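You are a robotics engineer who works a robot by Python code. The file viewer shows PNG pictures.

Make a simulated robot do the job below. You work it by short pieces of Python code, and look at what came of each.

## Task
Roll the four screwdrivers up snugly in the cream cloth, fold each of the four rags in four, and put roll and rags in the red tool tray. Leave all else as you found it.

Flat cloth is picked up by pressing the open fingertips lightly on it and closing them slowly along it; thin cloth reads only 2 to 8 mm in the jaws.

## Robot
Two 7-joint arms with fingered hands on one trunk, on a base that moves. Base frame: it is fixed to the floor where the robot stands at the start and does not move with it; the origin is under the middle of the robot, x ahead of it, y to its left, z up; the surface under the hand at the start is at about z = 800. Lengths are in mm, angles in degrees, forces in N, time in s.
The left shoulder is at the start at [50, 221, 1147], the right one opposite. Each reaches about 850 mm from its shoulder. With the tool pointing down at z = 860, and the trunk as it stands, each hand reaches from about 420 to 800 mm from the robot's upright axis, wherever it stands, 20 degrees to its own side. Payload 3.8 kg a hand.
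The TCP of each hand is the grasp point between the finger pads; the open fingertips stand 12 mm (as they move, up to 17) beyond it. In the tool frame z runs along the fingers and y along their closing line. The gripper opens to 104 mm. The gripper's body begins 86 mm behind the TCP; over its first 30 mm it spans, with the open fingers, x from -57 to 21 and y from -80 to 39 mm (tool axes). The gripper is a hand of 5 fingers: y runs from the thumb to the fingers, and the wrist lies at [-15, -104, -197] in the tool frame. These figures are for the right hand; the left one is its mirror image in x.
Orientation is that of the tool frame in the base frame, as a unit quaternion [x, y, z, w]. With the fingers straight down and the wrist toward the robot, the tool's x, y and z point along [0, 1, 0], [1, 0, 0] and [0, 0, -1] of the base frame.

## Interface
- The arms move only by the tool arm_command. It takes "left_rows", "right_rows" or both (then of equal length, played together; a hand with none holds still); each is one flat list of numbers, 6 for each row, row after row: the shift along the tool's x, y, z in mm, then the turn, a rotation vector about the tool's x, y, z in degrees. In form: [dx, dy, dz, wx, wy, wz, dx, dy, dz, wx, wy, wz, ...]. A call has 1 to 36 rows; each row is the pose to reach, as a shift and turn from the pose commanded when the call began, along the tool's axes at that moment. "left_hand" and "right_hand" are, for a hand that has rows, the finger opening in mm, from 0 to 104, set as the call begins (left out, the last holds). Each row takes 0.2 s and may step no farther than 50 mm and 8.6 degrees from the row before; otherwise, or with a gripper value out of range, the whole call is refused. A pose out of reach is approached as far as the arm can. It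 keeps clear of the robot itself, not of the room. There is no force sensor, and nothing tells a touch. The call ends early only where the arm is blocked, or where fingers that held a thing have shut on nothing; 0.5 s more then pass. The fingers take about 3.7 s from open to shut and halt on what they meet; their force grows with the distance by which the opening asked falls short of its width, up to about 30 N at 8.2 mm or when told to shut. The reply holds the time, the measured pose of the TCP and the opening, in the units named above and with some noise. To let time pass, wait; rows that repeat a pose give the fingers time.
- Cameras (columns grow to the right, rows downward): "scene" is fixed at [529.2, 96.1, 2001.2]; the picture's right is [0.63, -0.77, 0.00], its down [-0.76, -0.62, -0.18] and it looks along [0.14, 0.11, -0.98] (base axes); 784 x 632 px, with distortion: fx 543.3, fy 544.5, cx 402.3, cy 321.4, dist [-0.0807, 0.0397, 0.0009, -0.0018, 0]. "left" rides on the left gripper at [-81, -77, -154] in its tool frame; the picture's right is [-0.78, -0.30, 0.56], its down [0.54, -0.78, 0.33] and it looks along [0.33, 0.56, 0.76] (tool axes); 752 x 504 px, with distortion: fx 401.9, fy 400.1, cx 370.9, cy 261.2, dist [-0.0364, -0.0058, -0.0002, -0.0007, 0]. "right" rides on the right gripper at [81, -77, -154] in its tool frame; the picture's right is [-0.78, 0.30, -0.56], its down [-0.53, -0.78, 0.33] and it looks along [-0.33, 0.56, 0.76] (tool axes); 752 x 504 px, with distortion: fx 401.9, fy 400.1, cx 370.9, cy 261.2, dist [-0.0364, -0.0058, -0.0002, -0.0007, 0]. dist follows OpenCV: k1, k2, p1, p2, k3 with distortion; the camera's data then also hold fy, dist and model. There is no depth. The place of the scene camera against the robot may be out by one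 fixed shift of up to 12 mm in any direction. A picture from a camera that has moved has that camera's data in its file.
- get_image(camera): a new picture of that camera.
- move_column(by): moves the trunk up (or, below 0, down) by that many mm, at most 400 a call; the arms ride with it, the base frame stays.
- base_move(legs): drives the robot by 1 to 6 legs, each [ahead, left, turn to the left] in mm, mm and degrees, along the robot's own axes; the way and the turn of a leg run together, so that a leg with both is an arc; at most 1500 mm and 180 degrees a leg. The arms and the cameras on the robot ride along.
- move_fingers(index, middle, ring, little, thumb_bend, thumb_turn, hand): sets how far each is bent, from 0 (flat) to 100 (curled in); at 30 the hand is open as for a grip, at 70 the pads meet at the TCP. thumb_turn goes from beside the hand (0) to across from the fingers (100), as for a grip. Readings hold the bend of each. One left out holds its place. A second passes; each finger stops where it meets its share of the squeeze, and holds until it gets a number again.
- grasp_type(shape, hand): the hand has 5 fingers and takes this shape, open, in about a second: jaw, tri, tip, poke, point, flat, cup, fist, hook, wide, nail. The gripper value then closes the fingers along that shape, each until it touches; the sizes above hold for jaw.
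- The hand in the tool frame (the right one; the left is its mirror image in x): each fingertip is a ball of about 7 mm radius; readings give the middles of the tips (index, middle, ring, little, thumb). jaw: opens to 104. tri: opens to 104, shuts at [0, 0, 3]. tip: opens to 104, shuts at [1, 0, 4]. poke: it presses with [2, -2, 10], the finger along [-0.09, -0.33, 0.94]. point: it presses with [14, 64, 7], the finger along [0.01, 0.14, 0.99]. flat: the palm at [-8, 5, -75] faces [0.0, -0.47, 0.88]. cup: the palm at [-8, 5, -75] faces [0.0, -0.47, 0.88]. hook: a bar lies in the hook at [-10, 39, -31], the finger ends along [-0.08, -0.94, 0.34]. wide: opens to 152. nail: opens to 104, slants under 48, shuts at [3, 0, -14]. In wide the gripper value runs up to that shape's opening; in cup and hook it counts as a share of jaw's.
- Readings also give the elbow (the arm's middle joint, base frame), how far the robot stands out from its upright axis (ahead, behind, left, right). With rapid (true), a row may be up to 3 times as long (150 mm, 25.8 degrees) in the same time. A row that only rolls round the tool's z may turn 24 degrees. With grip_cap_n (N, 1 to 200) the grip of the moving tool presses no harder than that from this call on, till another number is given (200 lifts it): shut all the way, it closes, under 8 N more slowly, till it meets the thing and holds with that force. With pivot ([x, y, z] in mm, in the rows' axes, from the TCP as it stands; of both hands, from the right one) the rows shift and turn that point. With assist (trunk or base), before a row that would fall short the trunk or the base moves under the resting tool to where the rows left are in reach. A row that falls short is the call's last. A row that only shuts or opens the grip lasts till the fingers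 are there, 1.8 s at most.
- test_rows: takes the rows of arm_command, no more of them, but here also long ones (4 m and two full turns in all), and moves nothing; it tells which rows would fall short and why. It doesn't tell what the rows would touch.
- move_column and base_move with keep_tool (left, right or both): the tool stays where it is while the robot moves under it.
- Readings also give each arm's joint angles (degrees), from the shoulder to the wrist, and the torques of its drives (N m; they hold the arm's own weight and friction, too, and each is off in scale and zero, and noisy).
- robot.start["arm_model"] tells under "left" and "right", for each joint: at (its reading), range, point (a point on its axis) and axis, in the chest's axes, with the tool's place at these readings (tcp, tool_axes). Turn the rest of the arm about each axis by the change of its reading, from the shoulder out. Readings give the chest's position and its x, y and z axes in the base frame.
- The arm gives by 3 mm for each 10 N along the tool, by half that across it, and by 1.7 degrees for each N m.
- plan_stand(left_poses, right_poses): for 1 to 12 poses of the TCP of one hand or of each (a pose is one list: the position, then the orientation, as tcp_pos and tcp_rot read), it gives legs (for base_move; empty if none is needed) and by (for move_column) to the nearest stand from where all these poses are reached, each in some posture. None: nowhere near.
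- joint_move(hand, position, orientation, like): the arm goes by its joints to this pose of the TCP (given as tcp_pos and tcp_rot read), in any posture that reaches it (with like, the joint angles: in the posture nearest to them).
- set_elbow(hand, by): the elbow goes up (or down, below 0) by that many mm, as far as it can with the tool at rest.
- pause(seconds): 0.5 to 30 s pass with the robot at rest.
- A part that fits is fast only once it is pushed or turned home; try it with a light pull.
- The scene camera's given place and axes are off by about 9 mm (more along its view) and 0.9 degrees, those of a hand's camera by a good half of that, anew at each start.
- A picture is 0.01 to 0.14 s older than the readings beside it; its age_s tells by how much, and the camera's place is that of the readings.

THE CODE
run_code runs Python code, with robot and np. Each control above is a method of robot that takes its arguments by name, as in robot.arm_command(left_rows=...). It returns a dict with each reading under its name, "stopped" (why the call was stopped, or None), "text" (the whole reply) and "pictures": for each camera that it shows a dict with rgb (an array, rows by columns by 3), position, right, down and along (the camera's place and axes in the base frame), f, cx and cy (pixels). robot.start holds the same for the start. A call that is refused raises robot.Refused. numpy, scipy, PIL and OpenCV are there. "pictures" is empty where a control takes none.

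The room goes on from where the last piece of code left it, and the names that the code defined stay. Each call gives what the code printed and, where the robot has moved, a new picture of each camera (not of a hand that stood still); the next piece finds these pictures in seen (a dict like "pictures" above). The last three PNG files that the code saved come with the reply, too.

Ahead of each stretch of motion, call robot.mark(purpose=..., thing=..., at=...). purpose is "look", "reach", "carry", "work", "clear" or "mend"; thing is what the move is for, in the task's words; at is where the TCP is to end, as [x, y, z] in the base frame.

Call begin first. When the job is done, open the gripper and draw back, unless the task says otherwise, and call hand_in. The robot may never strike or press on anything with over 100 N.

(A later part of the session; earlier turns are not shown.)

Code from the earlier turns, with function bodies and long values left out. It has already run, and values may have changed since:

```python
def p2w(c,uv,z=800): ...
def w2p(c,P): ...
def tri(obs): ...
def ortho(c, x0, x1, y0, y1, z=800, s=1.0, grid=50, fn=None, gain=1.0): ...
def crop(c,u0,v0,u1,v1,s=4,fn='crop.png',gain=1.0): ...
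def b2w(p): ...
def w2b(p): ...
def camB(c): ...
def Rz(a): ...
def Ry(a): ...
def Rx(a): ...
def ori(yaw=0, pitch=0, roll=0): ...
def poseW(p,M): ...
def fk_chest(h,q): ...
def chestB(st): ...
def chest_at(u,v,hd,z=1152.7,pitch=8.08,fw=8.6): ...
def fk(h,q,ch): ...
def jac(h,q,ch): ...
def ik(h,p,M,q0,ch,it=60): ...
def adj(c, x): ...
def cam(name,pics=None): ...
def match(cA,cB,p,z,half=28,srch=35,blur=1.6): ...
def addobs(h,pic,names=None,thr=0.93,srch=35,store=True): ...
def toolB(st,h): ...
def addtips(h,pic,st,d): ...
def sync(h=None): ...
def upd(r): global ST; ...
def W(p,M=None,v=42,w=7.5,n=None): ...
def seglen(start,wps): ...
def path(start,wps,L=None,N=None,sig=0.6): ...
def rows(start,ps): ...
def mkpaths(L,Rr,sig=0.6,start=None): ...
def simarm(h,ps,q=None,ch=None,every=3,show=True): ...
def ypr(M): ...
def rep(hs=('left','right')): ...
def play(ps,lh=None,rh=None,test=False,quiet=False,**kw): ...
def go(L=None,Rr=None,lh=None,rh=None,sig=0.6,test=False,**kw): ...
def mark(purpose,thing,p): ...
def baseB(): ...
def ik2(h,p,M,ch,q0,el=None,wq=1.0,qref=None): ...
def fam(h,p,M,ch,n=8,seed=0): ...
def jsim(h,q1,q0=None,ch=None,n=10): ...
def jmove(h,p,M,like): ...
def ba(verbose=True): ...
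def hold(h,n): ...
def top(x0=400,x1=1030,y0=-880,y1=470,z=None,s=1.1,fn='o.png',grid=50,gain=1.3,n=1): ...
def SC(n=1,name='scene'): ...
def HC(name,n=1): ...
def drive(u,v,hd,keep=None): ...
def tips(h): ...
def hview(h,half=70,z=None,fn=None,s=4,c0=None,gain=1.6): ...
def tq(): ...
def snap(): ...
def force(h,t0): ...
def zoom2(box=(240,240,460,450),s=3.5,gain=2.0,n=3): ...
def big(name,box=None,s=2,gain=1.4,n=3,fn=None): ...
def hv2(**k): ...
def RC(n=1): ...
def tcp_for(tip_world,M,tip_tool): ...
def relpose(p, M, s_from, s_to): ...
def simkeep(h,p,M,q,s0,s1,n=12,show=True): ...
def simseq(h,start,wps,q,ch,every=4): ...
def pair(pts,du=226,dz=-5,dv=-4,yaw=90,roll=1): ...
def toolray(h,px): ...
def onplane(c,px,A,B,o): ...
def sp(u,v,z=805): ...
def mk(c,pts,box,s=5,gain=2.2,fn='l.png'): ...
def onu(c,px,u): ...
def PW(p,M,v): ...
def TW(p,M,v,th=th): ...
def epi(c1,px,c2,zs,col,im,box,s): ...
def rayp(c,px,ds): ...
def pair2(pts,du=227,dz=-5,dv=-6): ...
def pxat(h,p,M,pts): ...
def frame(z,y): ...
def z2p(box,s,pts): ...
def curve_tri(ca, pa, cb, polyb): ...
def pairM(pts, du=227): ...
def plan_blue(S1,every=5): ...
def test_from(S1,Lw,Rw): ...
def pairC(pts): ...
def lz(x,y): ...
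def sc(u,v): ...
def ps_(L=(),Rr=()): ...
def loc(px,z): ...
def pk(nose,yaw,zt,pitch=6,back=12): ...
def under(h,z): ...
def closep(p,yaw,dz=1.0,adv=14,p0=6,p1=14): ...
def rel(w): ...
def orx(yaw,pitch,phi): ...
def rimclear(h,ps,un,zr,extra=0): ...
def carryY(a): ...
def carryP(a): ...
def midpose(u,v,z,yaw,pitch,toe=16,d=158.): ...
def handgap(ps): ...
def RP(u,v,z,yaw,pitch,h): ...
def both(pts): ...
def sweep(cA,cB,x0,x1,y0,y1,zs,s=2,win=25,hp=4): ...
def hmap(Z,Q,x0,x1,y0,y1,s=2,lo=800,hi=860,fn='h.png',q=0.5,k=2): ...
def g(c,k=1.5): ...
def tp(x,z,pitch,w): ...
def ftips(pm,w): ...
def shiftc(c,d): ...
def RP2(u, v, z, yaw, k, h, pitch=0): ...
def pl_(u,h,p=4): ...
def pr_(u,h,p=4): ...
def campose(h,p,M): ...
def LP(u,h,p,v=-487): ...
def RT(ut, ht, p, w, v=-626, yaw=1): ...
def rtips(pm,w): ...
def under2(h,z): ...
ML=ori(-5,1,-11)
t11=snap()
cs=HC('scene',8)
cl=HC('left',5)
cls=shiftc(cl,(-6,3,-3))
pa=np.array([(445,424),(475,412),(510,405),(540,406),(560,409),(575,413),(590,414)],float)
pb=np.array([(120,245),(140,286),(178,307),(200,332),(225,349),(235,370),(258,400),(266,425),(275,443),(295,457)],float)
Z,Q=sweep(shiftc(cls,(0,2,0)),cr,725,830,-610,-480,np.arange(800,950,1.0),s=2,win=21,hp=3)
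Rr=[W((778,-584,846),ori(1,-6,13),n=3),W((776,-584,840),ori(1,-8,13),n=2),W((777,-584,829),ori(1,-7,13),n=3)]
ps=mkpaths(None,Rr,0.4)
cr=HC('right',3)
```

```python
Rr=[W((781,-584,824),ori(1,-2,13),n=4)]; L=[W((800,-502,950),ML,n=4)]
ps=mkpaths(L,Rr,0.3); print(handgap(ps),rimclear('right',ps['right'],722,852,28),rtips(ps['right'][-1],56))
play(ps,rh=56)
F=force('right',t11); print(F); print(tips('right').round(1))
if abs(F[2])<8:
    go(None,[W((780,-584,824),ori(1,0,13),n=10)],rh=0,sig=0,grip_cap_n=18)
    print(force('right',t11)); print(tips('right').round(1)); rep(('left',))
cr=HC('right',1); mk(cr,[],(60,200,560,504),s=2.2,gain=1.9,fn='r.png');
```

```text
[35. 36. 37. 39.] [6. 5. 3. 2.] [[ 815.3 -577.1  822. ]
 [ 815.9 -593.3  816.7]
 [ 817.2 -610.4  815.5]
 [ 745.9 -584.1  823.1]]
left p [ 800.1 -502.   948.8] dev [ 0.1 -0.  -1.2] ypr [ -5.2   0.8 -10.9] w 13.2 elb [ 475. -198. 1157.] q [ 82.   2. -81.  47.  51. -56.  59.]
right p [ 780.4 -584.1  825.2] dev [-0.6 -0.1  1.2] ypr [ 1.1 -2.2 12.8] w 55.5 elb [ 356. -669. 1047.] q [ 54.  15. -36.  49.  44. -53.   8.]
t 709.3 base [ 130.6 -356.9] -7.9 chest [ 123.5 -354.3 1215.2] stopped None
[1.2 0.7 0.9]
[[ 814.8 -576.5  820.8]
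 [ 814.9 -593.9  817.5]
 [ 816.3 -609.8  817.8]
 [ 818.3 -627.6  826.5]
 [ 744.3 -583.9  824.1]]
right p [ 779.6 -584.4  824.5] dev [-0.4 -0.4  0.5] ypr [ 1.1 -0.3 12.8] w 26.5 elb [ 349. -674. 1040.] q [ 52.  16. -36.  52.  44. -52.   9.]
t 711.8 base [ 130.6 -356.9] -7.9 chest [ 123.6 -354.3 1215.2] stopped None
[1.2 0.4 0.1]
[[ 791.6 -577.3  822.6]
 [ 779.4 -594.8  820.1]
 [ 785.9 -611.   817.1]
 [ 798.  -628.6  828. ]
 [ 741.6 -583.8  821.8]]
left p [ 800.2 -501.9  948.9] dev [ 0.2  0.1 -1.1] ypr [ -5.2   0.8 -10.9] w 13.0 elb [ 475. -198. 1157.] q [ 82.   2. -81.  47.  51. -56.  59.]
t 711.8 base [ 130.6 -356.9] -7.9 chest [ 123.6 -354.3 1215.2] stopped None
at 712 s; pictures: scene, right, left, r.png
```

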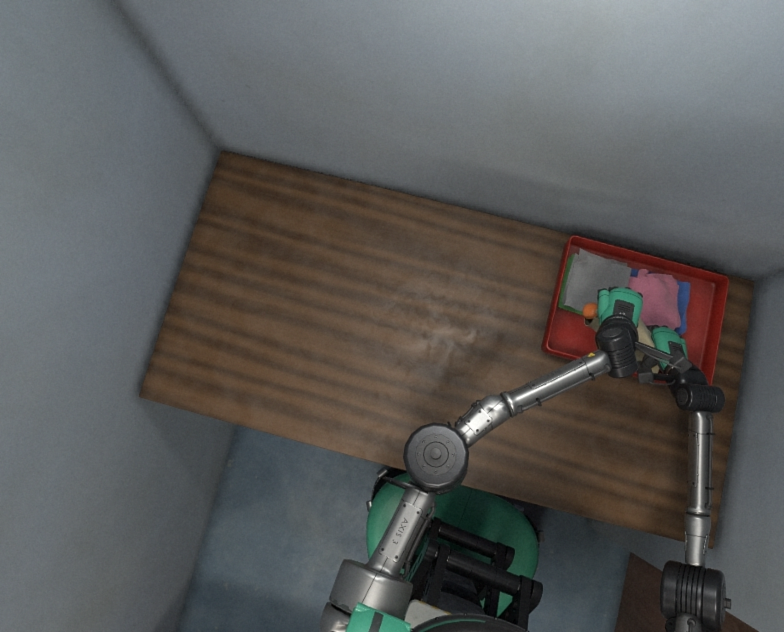

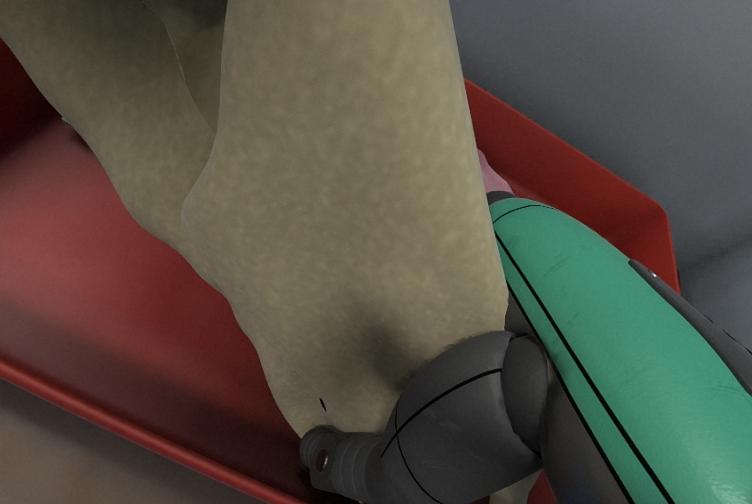

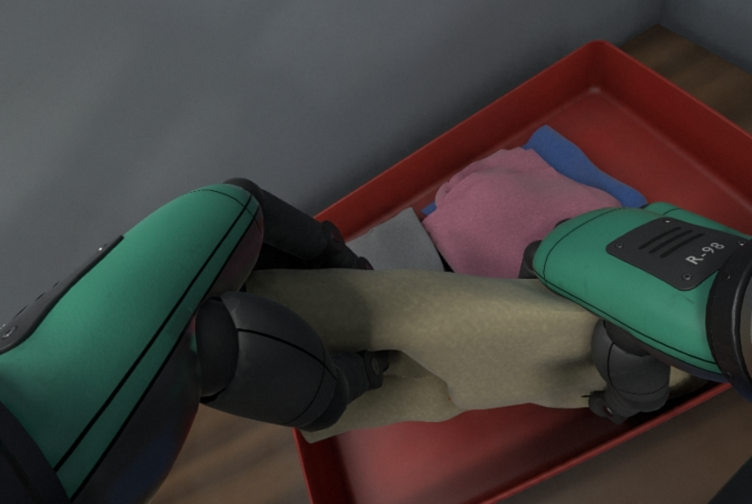

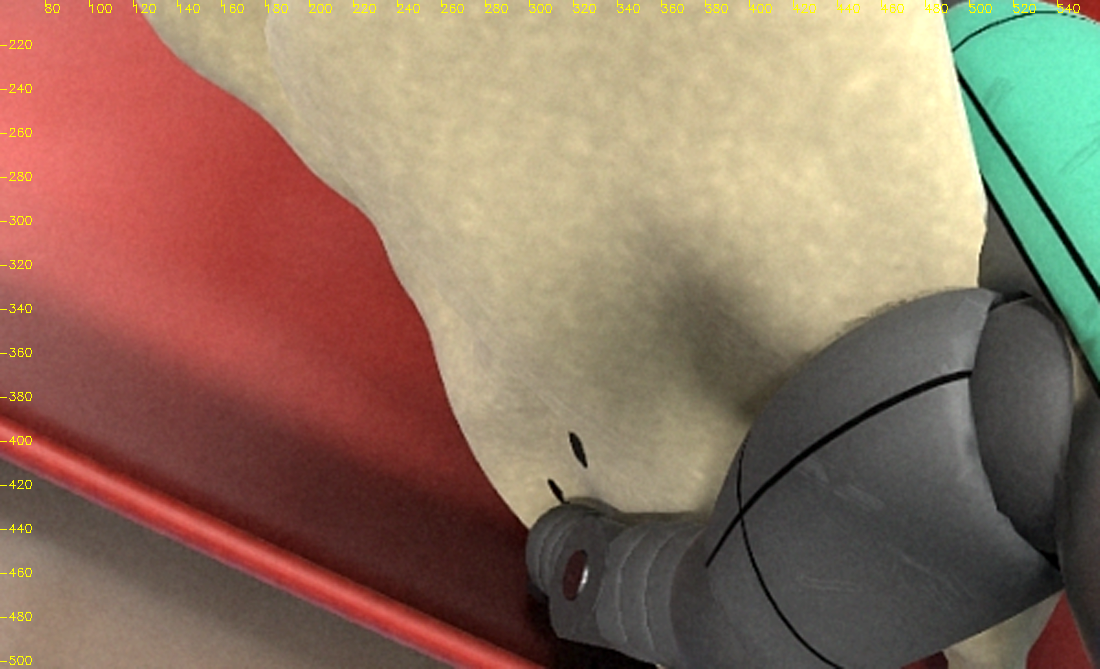

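```python
t12=snap()
Rr=[W((783,-592,845),ori(1,0,13),n=3),W((786,-610,875),ori(1,0,12),n=4)]; L=[W((798,-500,948),ML,n=3),W((795,-498,952),ML,n=4)]
ps=mkpaths(L,Rr,0.5); print(handgap(ps), np.round([np.linalg.norm(a[0]-b[0]) for a,b in zip(ps['left'],ps['right'])]))
mark('carry','cream cloth roll',Rr[-1]['p'])
play(ps)
print(force('right',t12),force('left',t12)); print(tips('right').round(1))
cs=HC('scene',6); cr=HC('right',2); cl=HC('left',2)
mk(cl,[],(220,60,752,504),s=2,gain=2.4,fn='l.png'); mk(cr,[],(0,60,560,504),s=2,gain=1.9,fn='r.png'); mk(cs,[],(550,265,730,395),s=6,gain=1.7,fn='o.png');
```

```text
[45. 45. 47. 50. 45. 39. 35. 32.] [149. 145. 141. 138. 137. 136. 136. 136.]
left p [ 795.6 -497.9  952.5] dev [0.6 0.1 0.5] ypr [ -5.    0.7 -11.1] w 13.0 elb [ 476. -188. 1156.] q [ 82.   4. -81.  51.  50. -58.  60.]
right p [ 785.2 -609.6  874.8] dev [-0.8  0.4 -0.2] ypr [ 0.9  0.1 12.1] w 10.8 elb [ 352. -694. 1057.] q [ 56.  20. -36.  56.  46. -57.   9.]
t 714.0 base [ 130.6 -356.9] -7.9 chest [ 123.7 -354.2 1214.9] stopped None
[-0.6  0.4 -3.5] [ 0.7 -0.3  3.2]
[[ 791.8 -603.4  870.9]
 [ 787.3 -617.9  868. ]
 [ 784.7 -637.4  868.8]
 [ 802.8 -654.1  878.8]
 [ 754.3 -607.5  872.9]]
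at 714 s; pictures: scene, right, left, l.png, r.png, o.png
```

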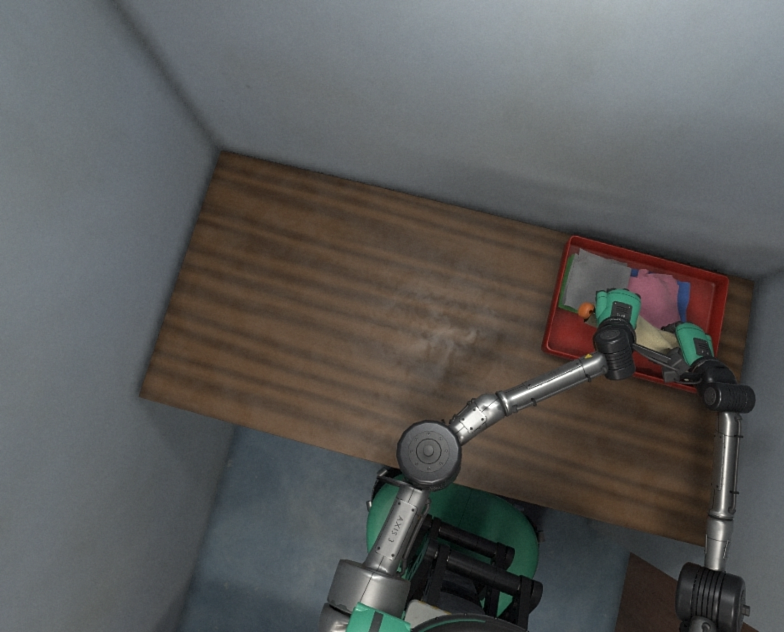

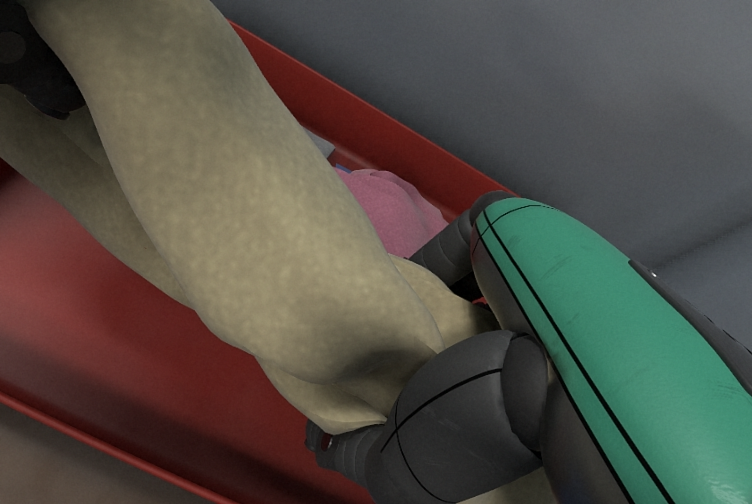

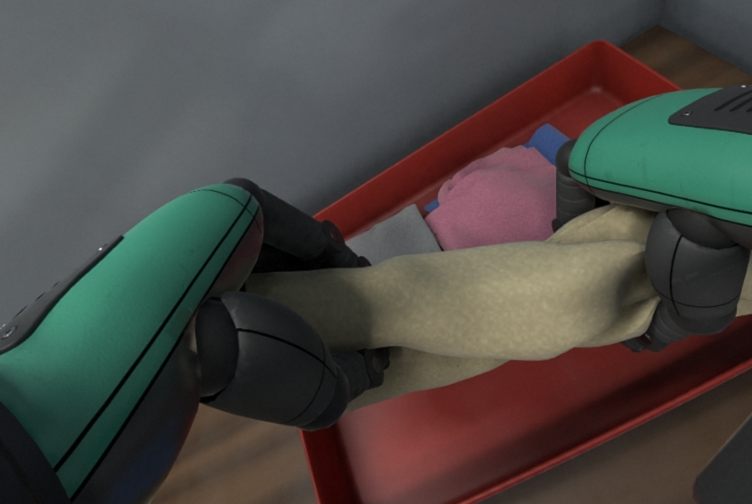

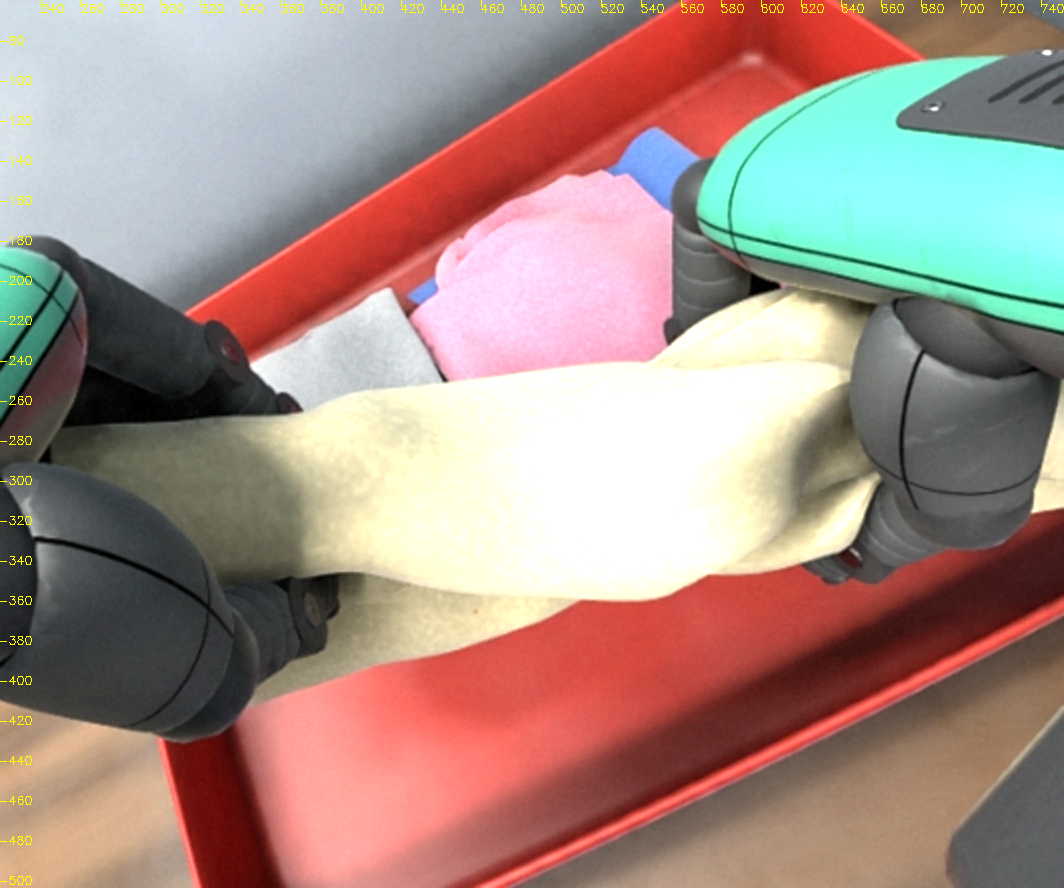

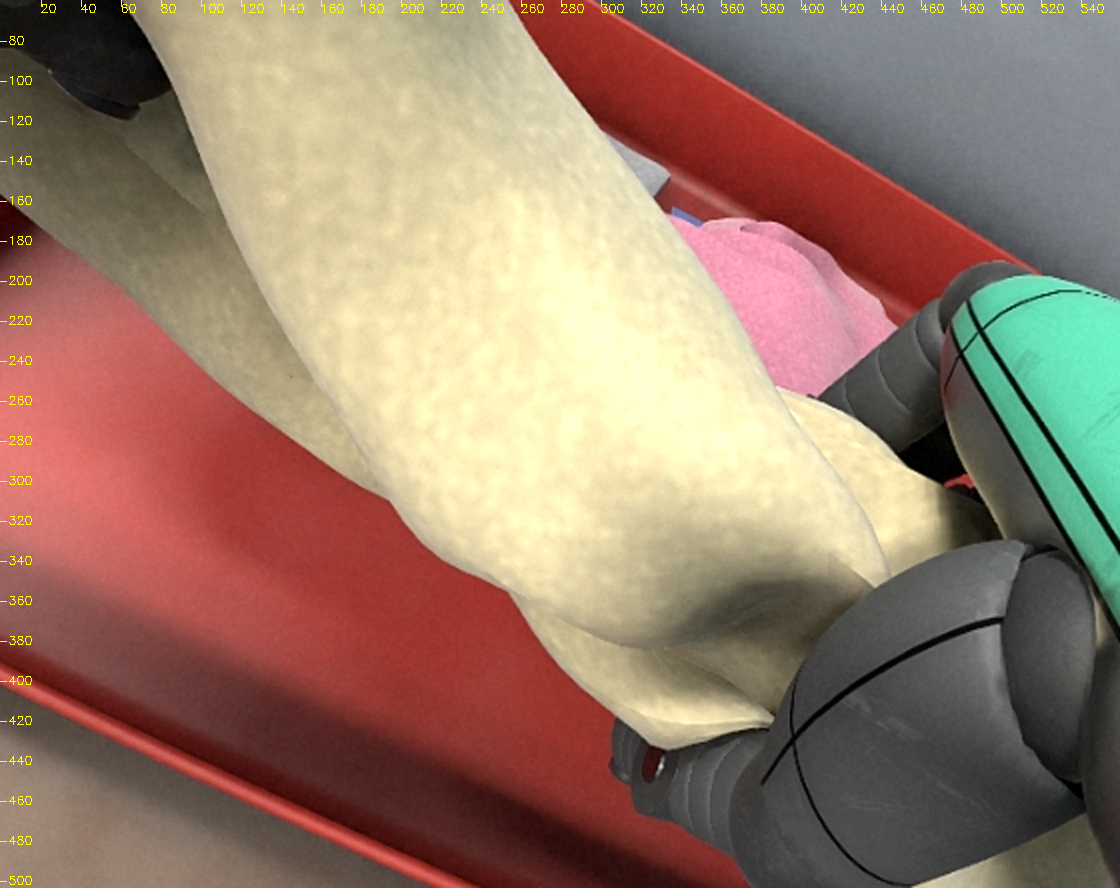

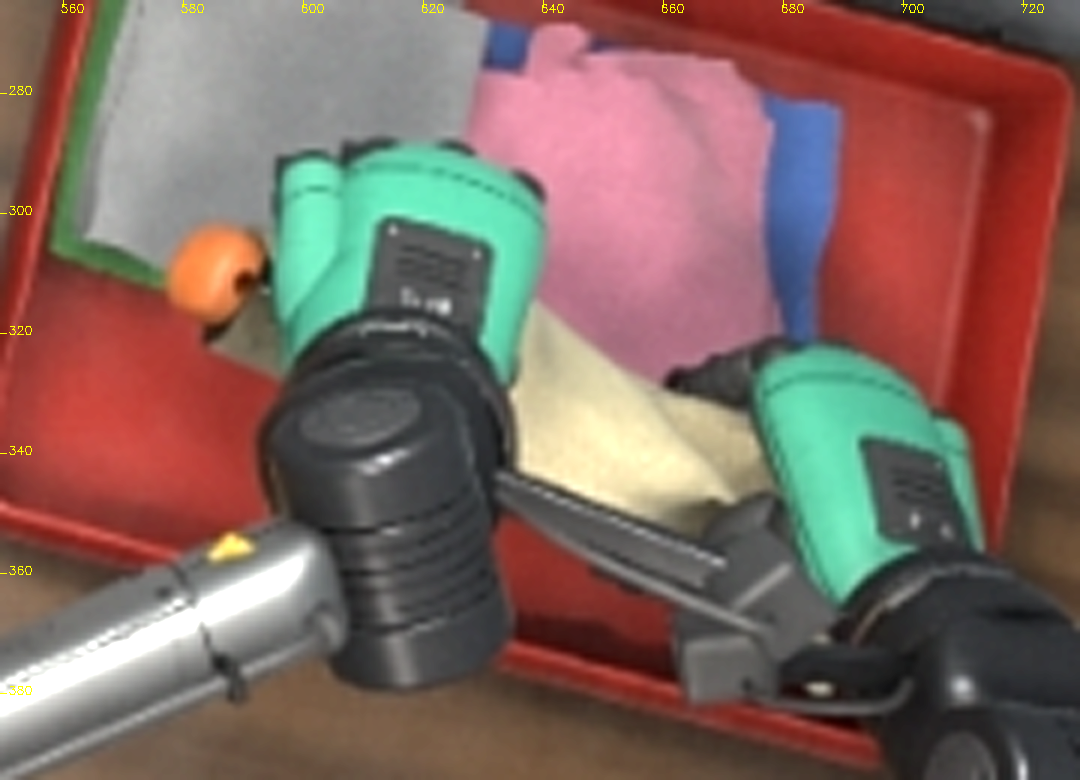

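```python
def PB(u,v,zr,k,dz=70,dv=120,yaw=0):
    # v: right TCP (in left frame); k: frame blend tray 0 -> bench 1
    o=np.array([-9,0,0])*(1-k)+np.array([-1,-6,-2])*k
    e=np.array([-np.sin(np.radians(yaw)),np.cos(np.radians(yaw)),0])
    return (np.array([u,v,zr+dz])+e*dv,ori(-5+yaw,1,-11)),(np.array([u,v,zr])+o,ori(1+yaw,0,12))
pts=[(PB(790,-600,925,0,74,116),4),(PB(720,-450,930,0.4,70,120,2),6),(PB(610,-270,905,0.9,66,122,2),7),(PB(580,-243,868,1,62,124,0),4),(PB(578,-243,832,1,50,128,0),4)]
L=[W(*a[0],n=n) for a,n in pts]; Rr=[W(*a[1],n=n) for a,n in pts]
ps=mkpaths(L,Rr,1.0); print(handgap(ps)); simarm('left',ps['left'],every=6); simarm('right',ps['right'],every=6); play(ps,test=True)
```

```text
[32. 32. 32. 31. 31. 31. 31. 31. 31. 31. 31. 31. 31. 31. 31. 31. 31. 31. 31. 31. 30. 29. 28. 26. 25. 24.]
left 0 [ 794.1 -495.6  960.2] q [ 83.   5. -81.  53.  50. -59.  61.] err 0.1 0.0 elb [ 479. -183. 1158.] wr [ 691. -434. 1149.]
left 6 [ 759.1 -419.8  999.4] q [ 84.  25. -79.  80.  51. -67.  66.] err 0.0 0.0 elb [ 477.  -84. 1167.] wr [ 655. -360. 1188.]
left 12 [ 676.5 -265.1  989.6] q [ 78.  59. -77. 115.  52. -66.  69.] err 0.0 0.0 elb [ 393.   70. 1169.] wr [ 572. -207. 1179.]
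left 18 [ 596.4 -137.7  955.4] q [ 71.  91. -80. 131.  55. -48.  61.] err 0.0 0.0 elb [ 259.  145. 1207.] wr [ 492.  -78. 1144.]
left 24 [ 578.3 -115.7  890.4] q [ 65.  93. -87. 129.  44. -37.  65.] err 0.0 0.0 elb [ 248.  148. 1206.] wr [ 476.  -54. 1079.]
left 25 [ 578. -115.  882.] q [ 64.  92. -88. 128.  42. -36.  66.] err 0.0 0.0 elb [ 250.  147. 1204.] wr [ 475.  -53. 1071.]
right 0 [ 785.1 -608.3  883.7] q [ 56.  20. -36.  57.  46. -58.  10.] err 0.1 0.0 elb [ 354. -695. 1058.] wr [ 682. -666. 1074.]
right 6 [ 753.1 -538.5  926.7] q [ 54.  21. -39.  75.  40. -67.  24.] err 0.0 0.0 elb [ 344. -697. 1047.] wr [ 651. -597. 1117.]
right 12 [ 676.3 -389.2  919.9] q [ 47.  13. -48.  93.  25. -76.  44.] err 0.0 0.0 elb [ 335. -654. 1013.] wr [ 575. -450. 1110.]
right 18 [ 597.5 -266.1  889.1] q [ 42.   2. -60.  95.  10. -81.  59.] err 0.0 0.0 elb [ 321. -590.  988.] wr [ 495. -326. 1079.]
right 24 [ 577.3 -249.   836.3] q [ 37.   1. -65.  92.   4. -76.  64.] err 0.1 0.0 elb [ 302. -583.  973.] wr [ 474. -307. 1026.]
right 25 [ 577. -249.  830.] q [ 37.   1. -65.  91.   4. -75.  64.] err 0.1 0.0 elb [ 301. -583.  972.] wr [ 474. -307. 1020.]
26 rows: every row is in reach
left fingertips at the last pose, as now bent (base frame): [[590.0, 141.0, 880.0], [577.0, 155.0, 879.0], [575.0, 172.0, 878.0], [570.0, 190.0, 887.0], [564.0, 142.0, 881.0]]
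right fingertips at the last pose, as now bent (base frame): [[632.0, 27.0, 827.0], [633.0, 14.0, 823.0], [639.0, -4.0, 824.0], [663.0, -12.0, 834.0], [599.0, 9.0, 828.0]]
at 714 s; pictures: scene
```

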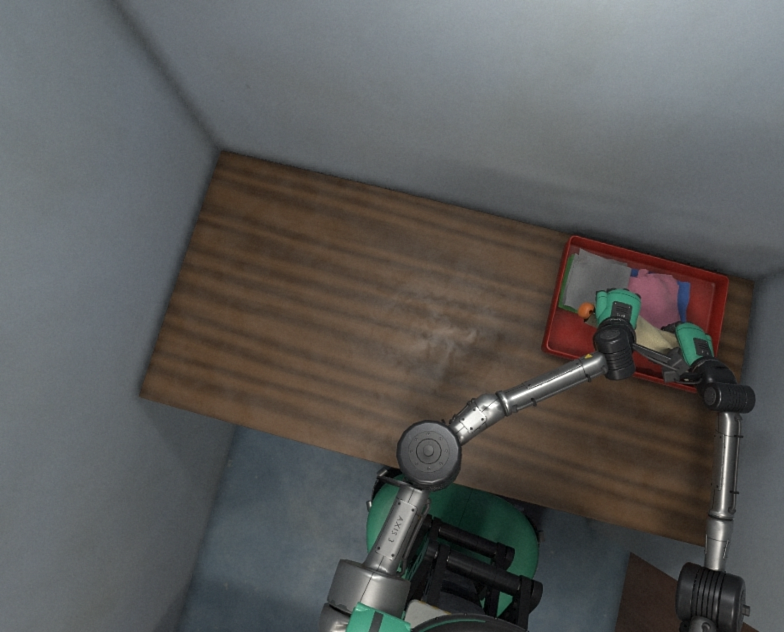

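```python
mark('carry','cream cloth roll',Rr[-1]['p'])
play(ps)
t13=snap()
cs=HC('scene',6); cr=HC('right',2); cl=HC('left',2)
ortho(cs,440,760,-420,-20,z=830,s=2.6,grid=20,gain=1.3,fn='o.png')
ortho(cs,690,1020,-800,-370,z=830,s=2,grid=20,gain=1.3,fn='t.png');
```

```text
left p [ 578.4 -114.8  882.7] dev [0.4 0.2 0.7] ypr [ -4.9   1.  -11.2] w 13.0 elb [ 250.  148. 1204.] q [ 62.  92. -85. 128.  42. -36.  66.]
right p [ 576.6 -247.5  830.3] dev [-0.4  1.5  0.3] ypr [ 1.4  0.2 11.9] w 10.5 elb [ 298. -581.  970.] q [ 36.   1. -65.  91.   3. -75.  63.]
t 719.7 base [ 130.6 -356.9] -7.9 chest [ 123.6 -353.7 1214.8] stopped None
at 720 s; pictures: scene, right, left, o.png, t.png
```

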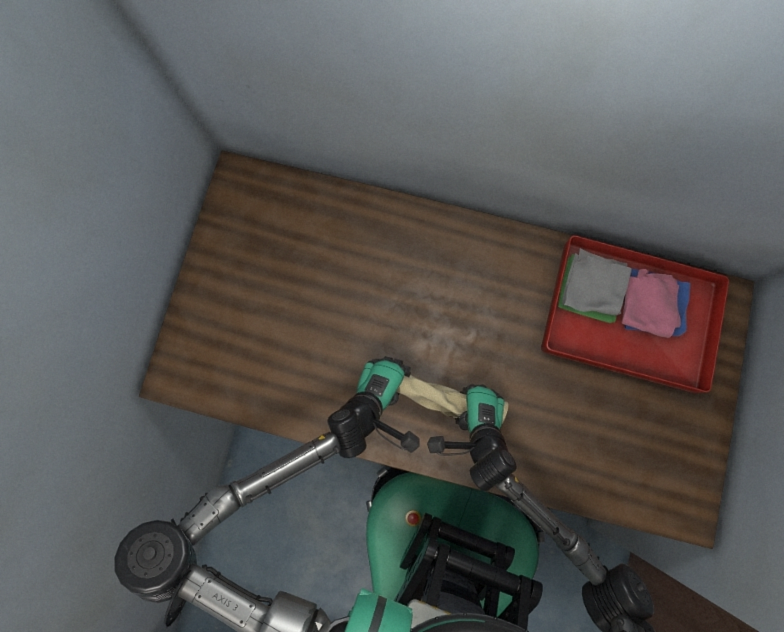

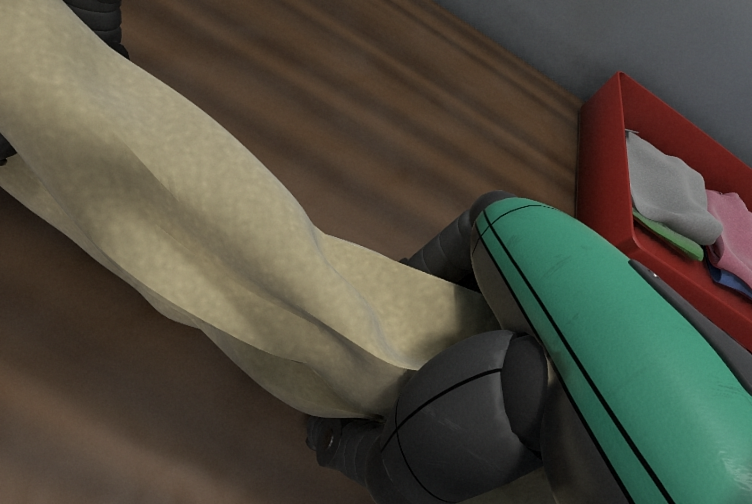

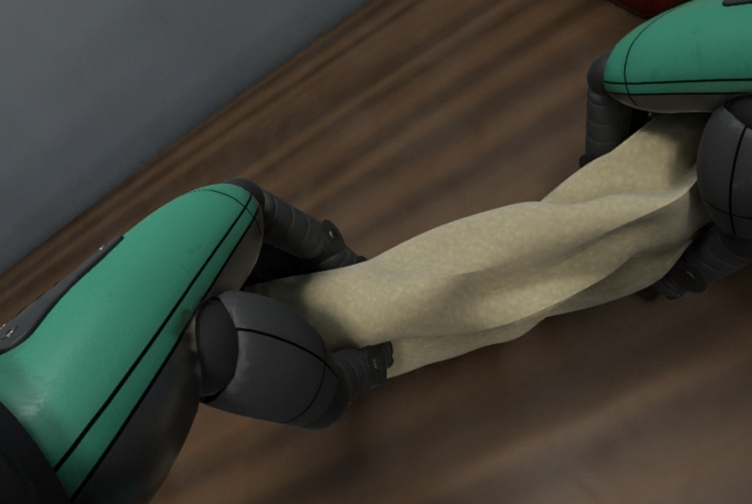

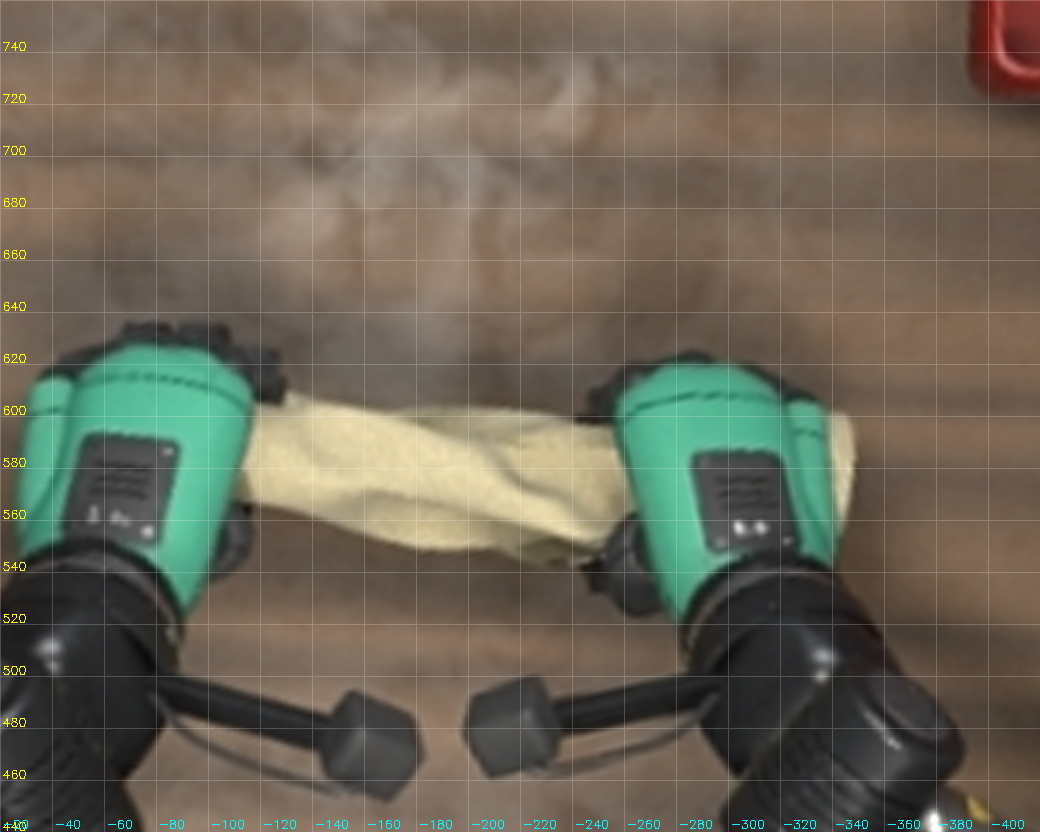

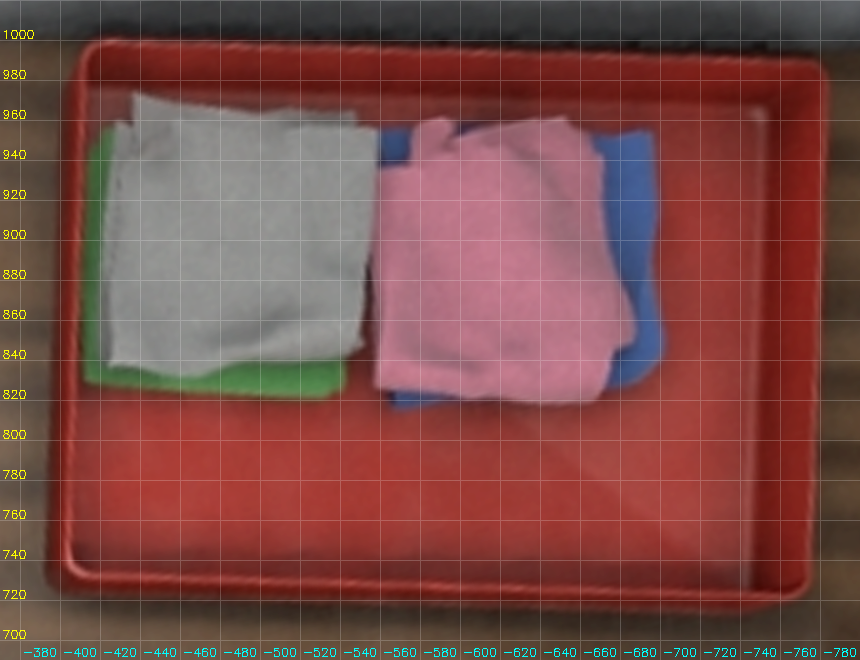

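```python
L=[W((582,-113,862),ML,n=3),W((603,-112,846),ML,n=4)]; Rr=[W((578,-249,817),ori(1,0,12),n=3),W((582,-249,811),ori(1,0,12),n=4)]
go(L,Rr,sig=0.5,quiet=True); print(force('left',t13),force('right',t13))
mark('clear','cream cloth roll',(590,-250,880))
L=[W((606,-112,846),ML,n=6),W((608,-108,850),ML,n=2),W((612,-95,905),ori(-5,2,-9),n=5)]; Rr=[W((582,-249,812),ori(1,0,12),n=6),W((582,-249,816),ori(1,0,12),n=4),W((584,-256,885),ori(1,2,9),n=3)]
ps=mkpaths(L,None,0.5); ps.update(mkpaths(None,Rr,0.5)); print(len(ps['left']),len(ps['right']),handgap(ps))
play(ps,lh=56,rh=80)
cs=HC('scene',6); cr=HC('right',3); cl=HC('left',3)
ortho(cs,440,760,-420,-20,z=825,s=2.6,grid=20,gain=1.3,fn='o.png');
```

```text
[ 0.3 -2.4 -3.7] [ 2.9 -0.4  0.4]
14 14 [18. 18. 18. 18. 18. 18. 19. 22. 26. 31. 32. 28. 24. 23.]
left p [612.1 -94.2 905.9] dev [0.1 0.8 0.9] ypr [-5.2  2.  -8.7] w 56.2 elb [ 257.  146. 1204.] q [ 63.  91. -81. 123.  51. -38.  56.]
right p [ 584.1 -254.8  885. ] dev [0.1 1.2 0. ] ypr [0.7 1.7 8.8] w 81.0 elb [ 317. -576.  985.] q [ 41.  -0. -63.  95.   4. -84.  61.]
t 726.6 base [ 130.6 -356.9] -7.9 chest [ 123.1 -353.9 1215.1] stopped None
at 727 s; pictures: scene, right, left, o.png
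```

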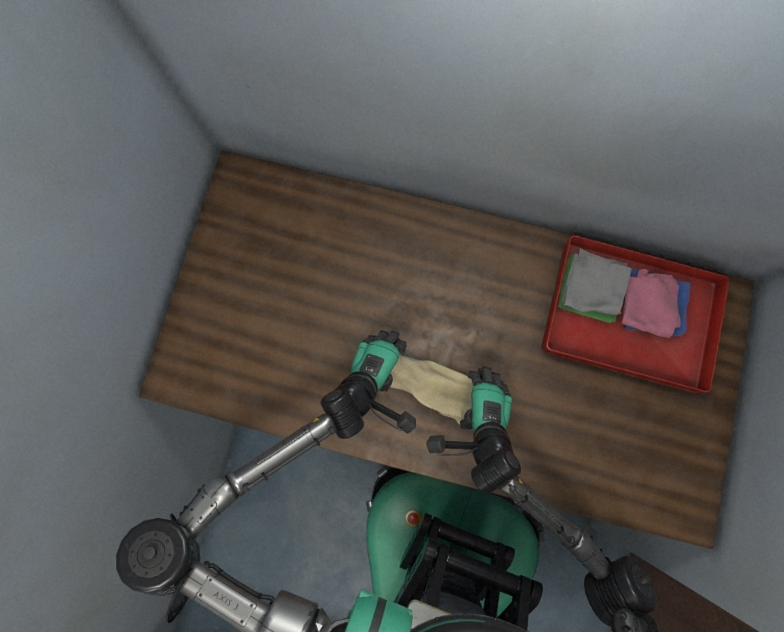

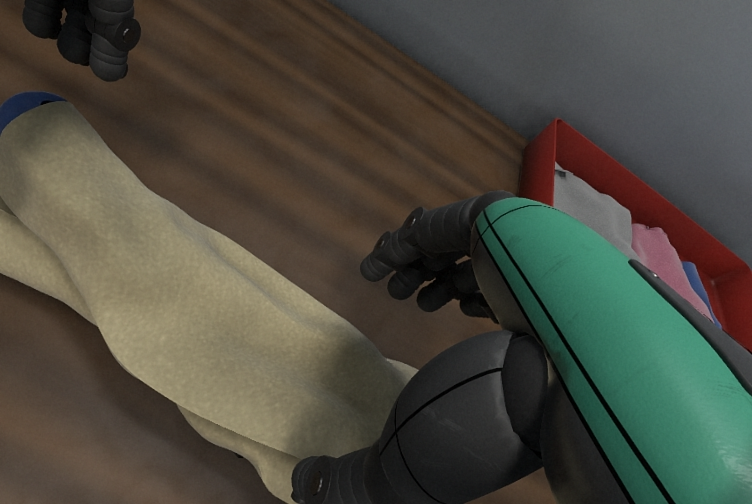

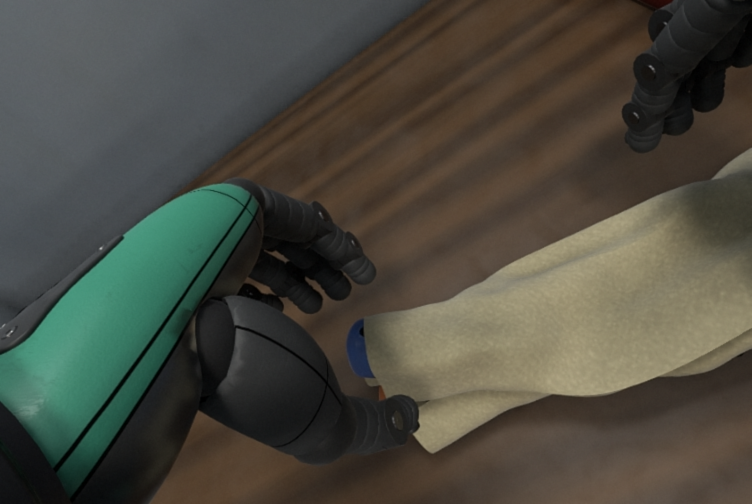

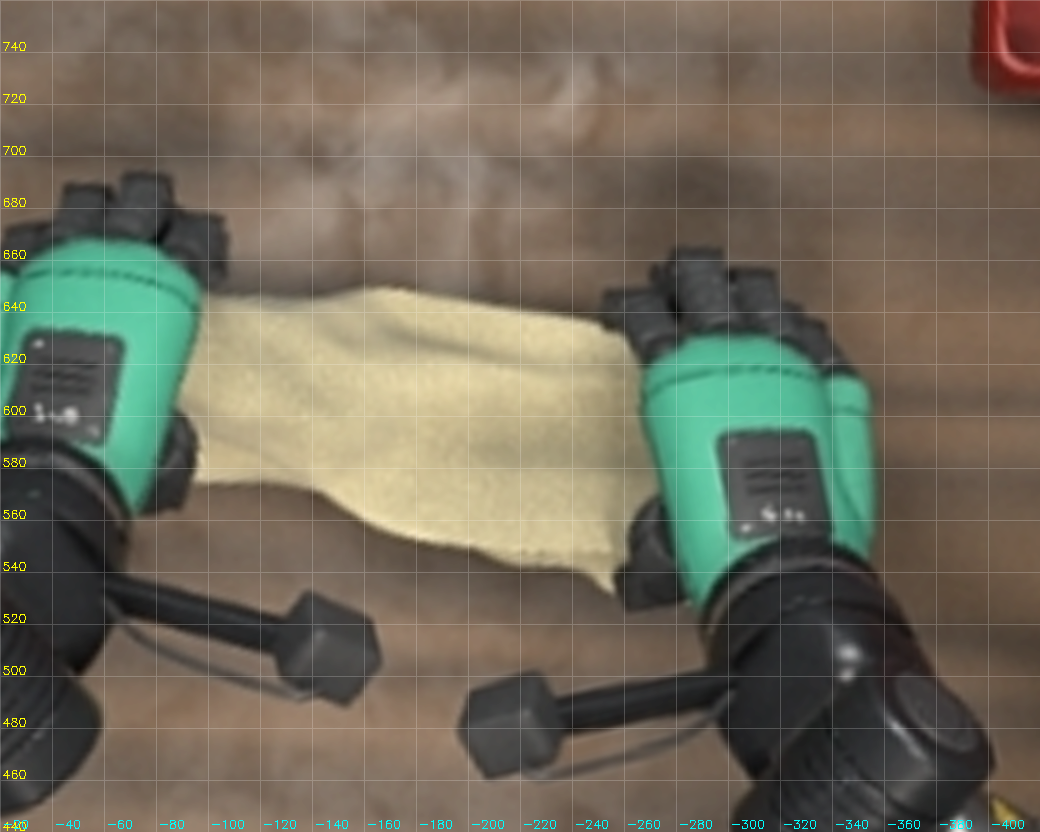

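```python
clA,crA=cl,cr
L=[W((590,-5,905),ori(-5,4,-9),v=30)]; Rr=[W((580,-385,895),ori(1,4,9),v=35)]
mark('look','cream cloth',Rr[-1]['p'])
go(L,Rr,sig=0.7)
cs=HC('scene',12); cr=HC('right',5); cl=HC('left',5)
ortho(cs,480,700,-400,-20,z=820,s=3,grid=20,gain=1.25,fn='o.png')
mk(cl,[],(380,150,752,420),s=3,gain=1.8,fn='l.png'); mk(cr,[],(0,120,400,460),s=2.7,gain=1.6,fn='r.png');
```

```text
left p [590.1  -4.4 905.4] dev [0.1 0.6 0.4] ypr [-5.1  3.6 -8.7] w 56.2 elb [ 198.  152. 1232.] q [ 66. 104. -88. 120.  67. -25.  35.]
right p [ 579.9 -384.   895.5] dev [-0.1  1.   0.5] ypr [0.8 4.2 9.1] w 81.0 elb [ 278. -687.  982.] q [ 36.  22. -55. 115.  12. -80.  56.]
t 728.1 base [ 130.6 -356.9] -7.9 chest [ 123.1 -354.  1214.9] stopped None
at 728 s; pictures: scene, right, left, o.png, l.png, r.png
```

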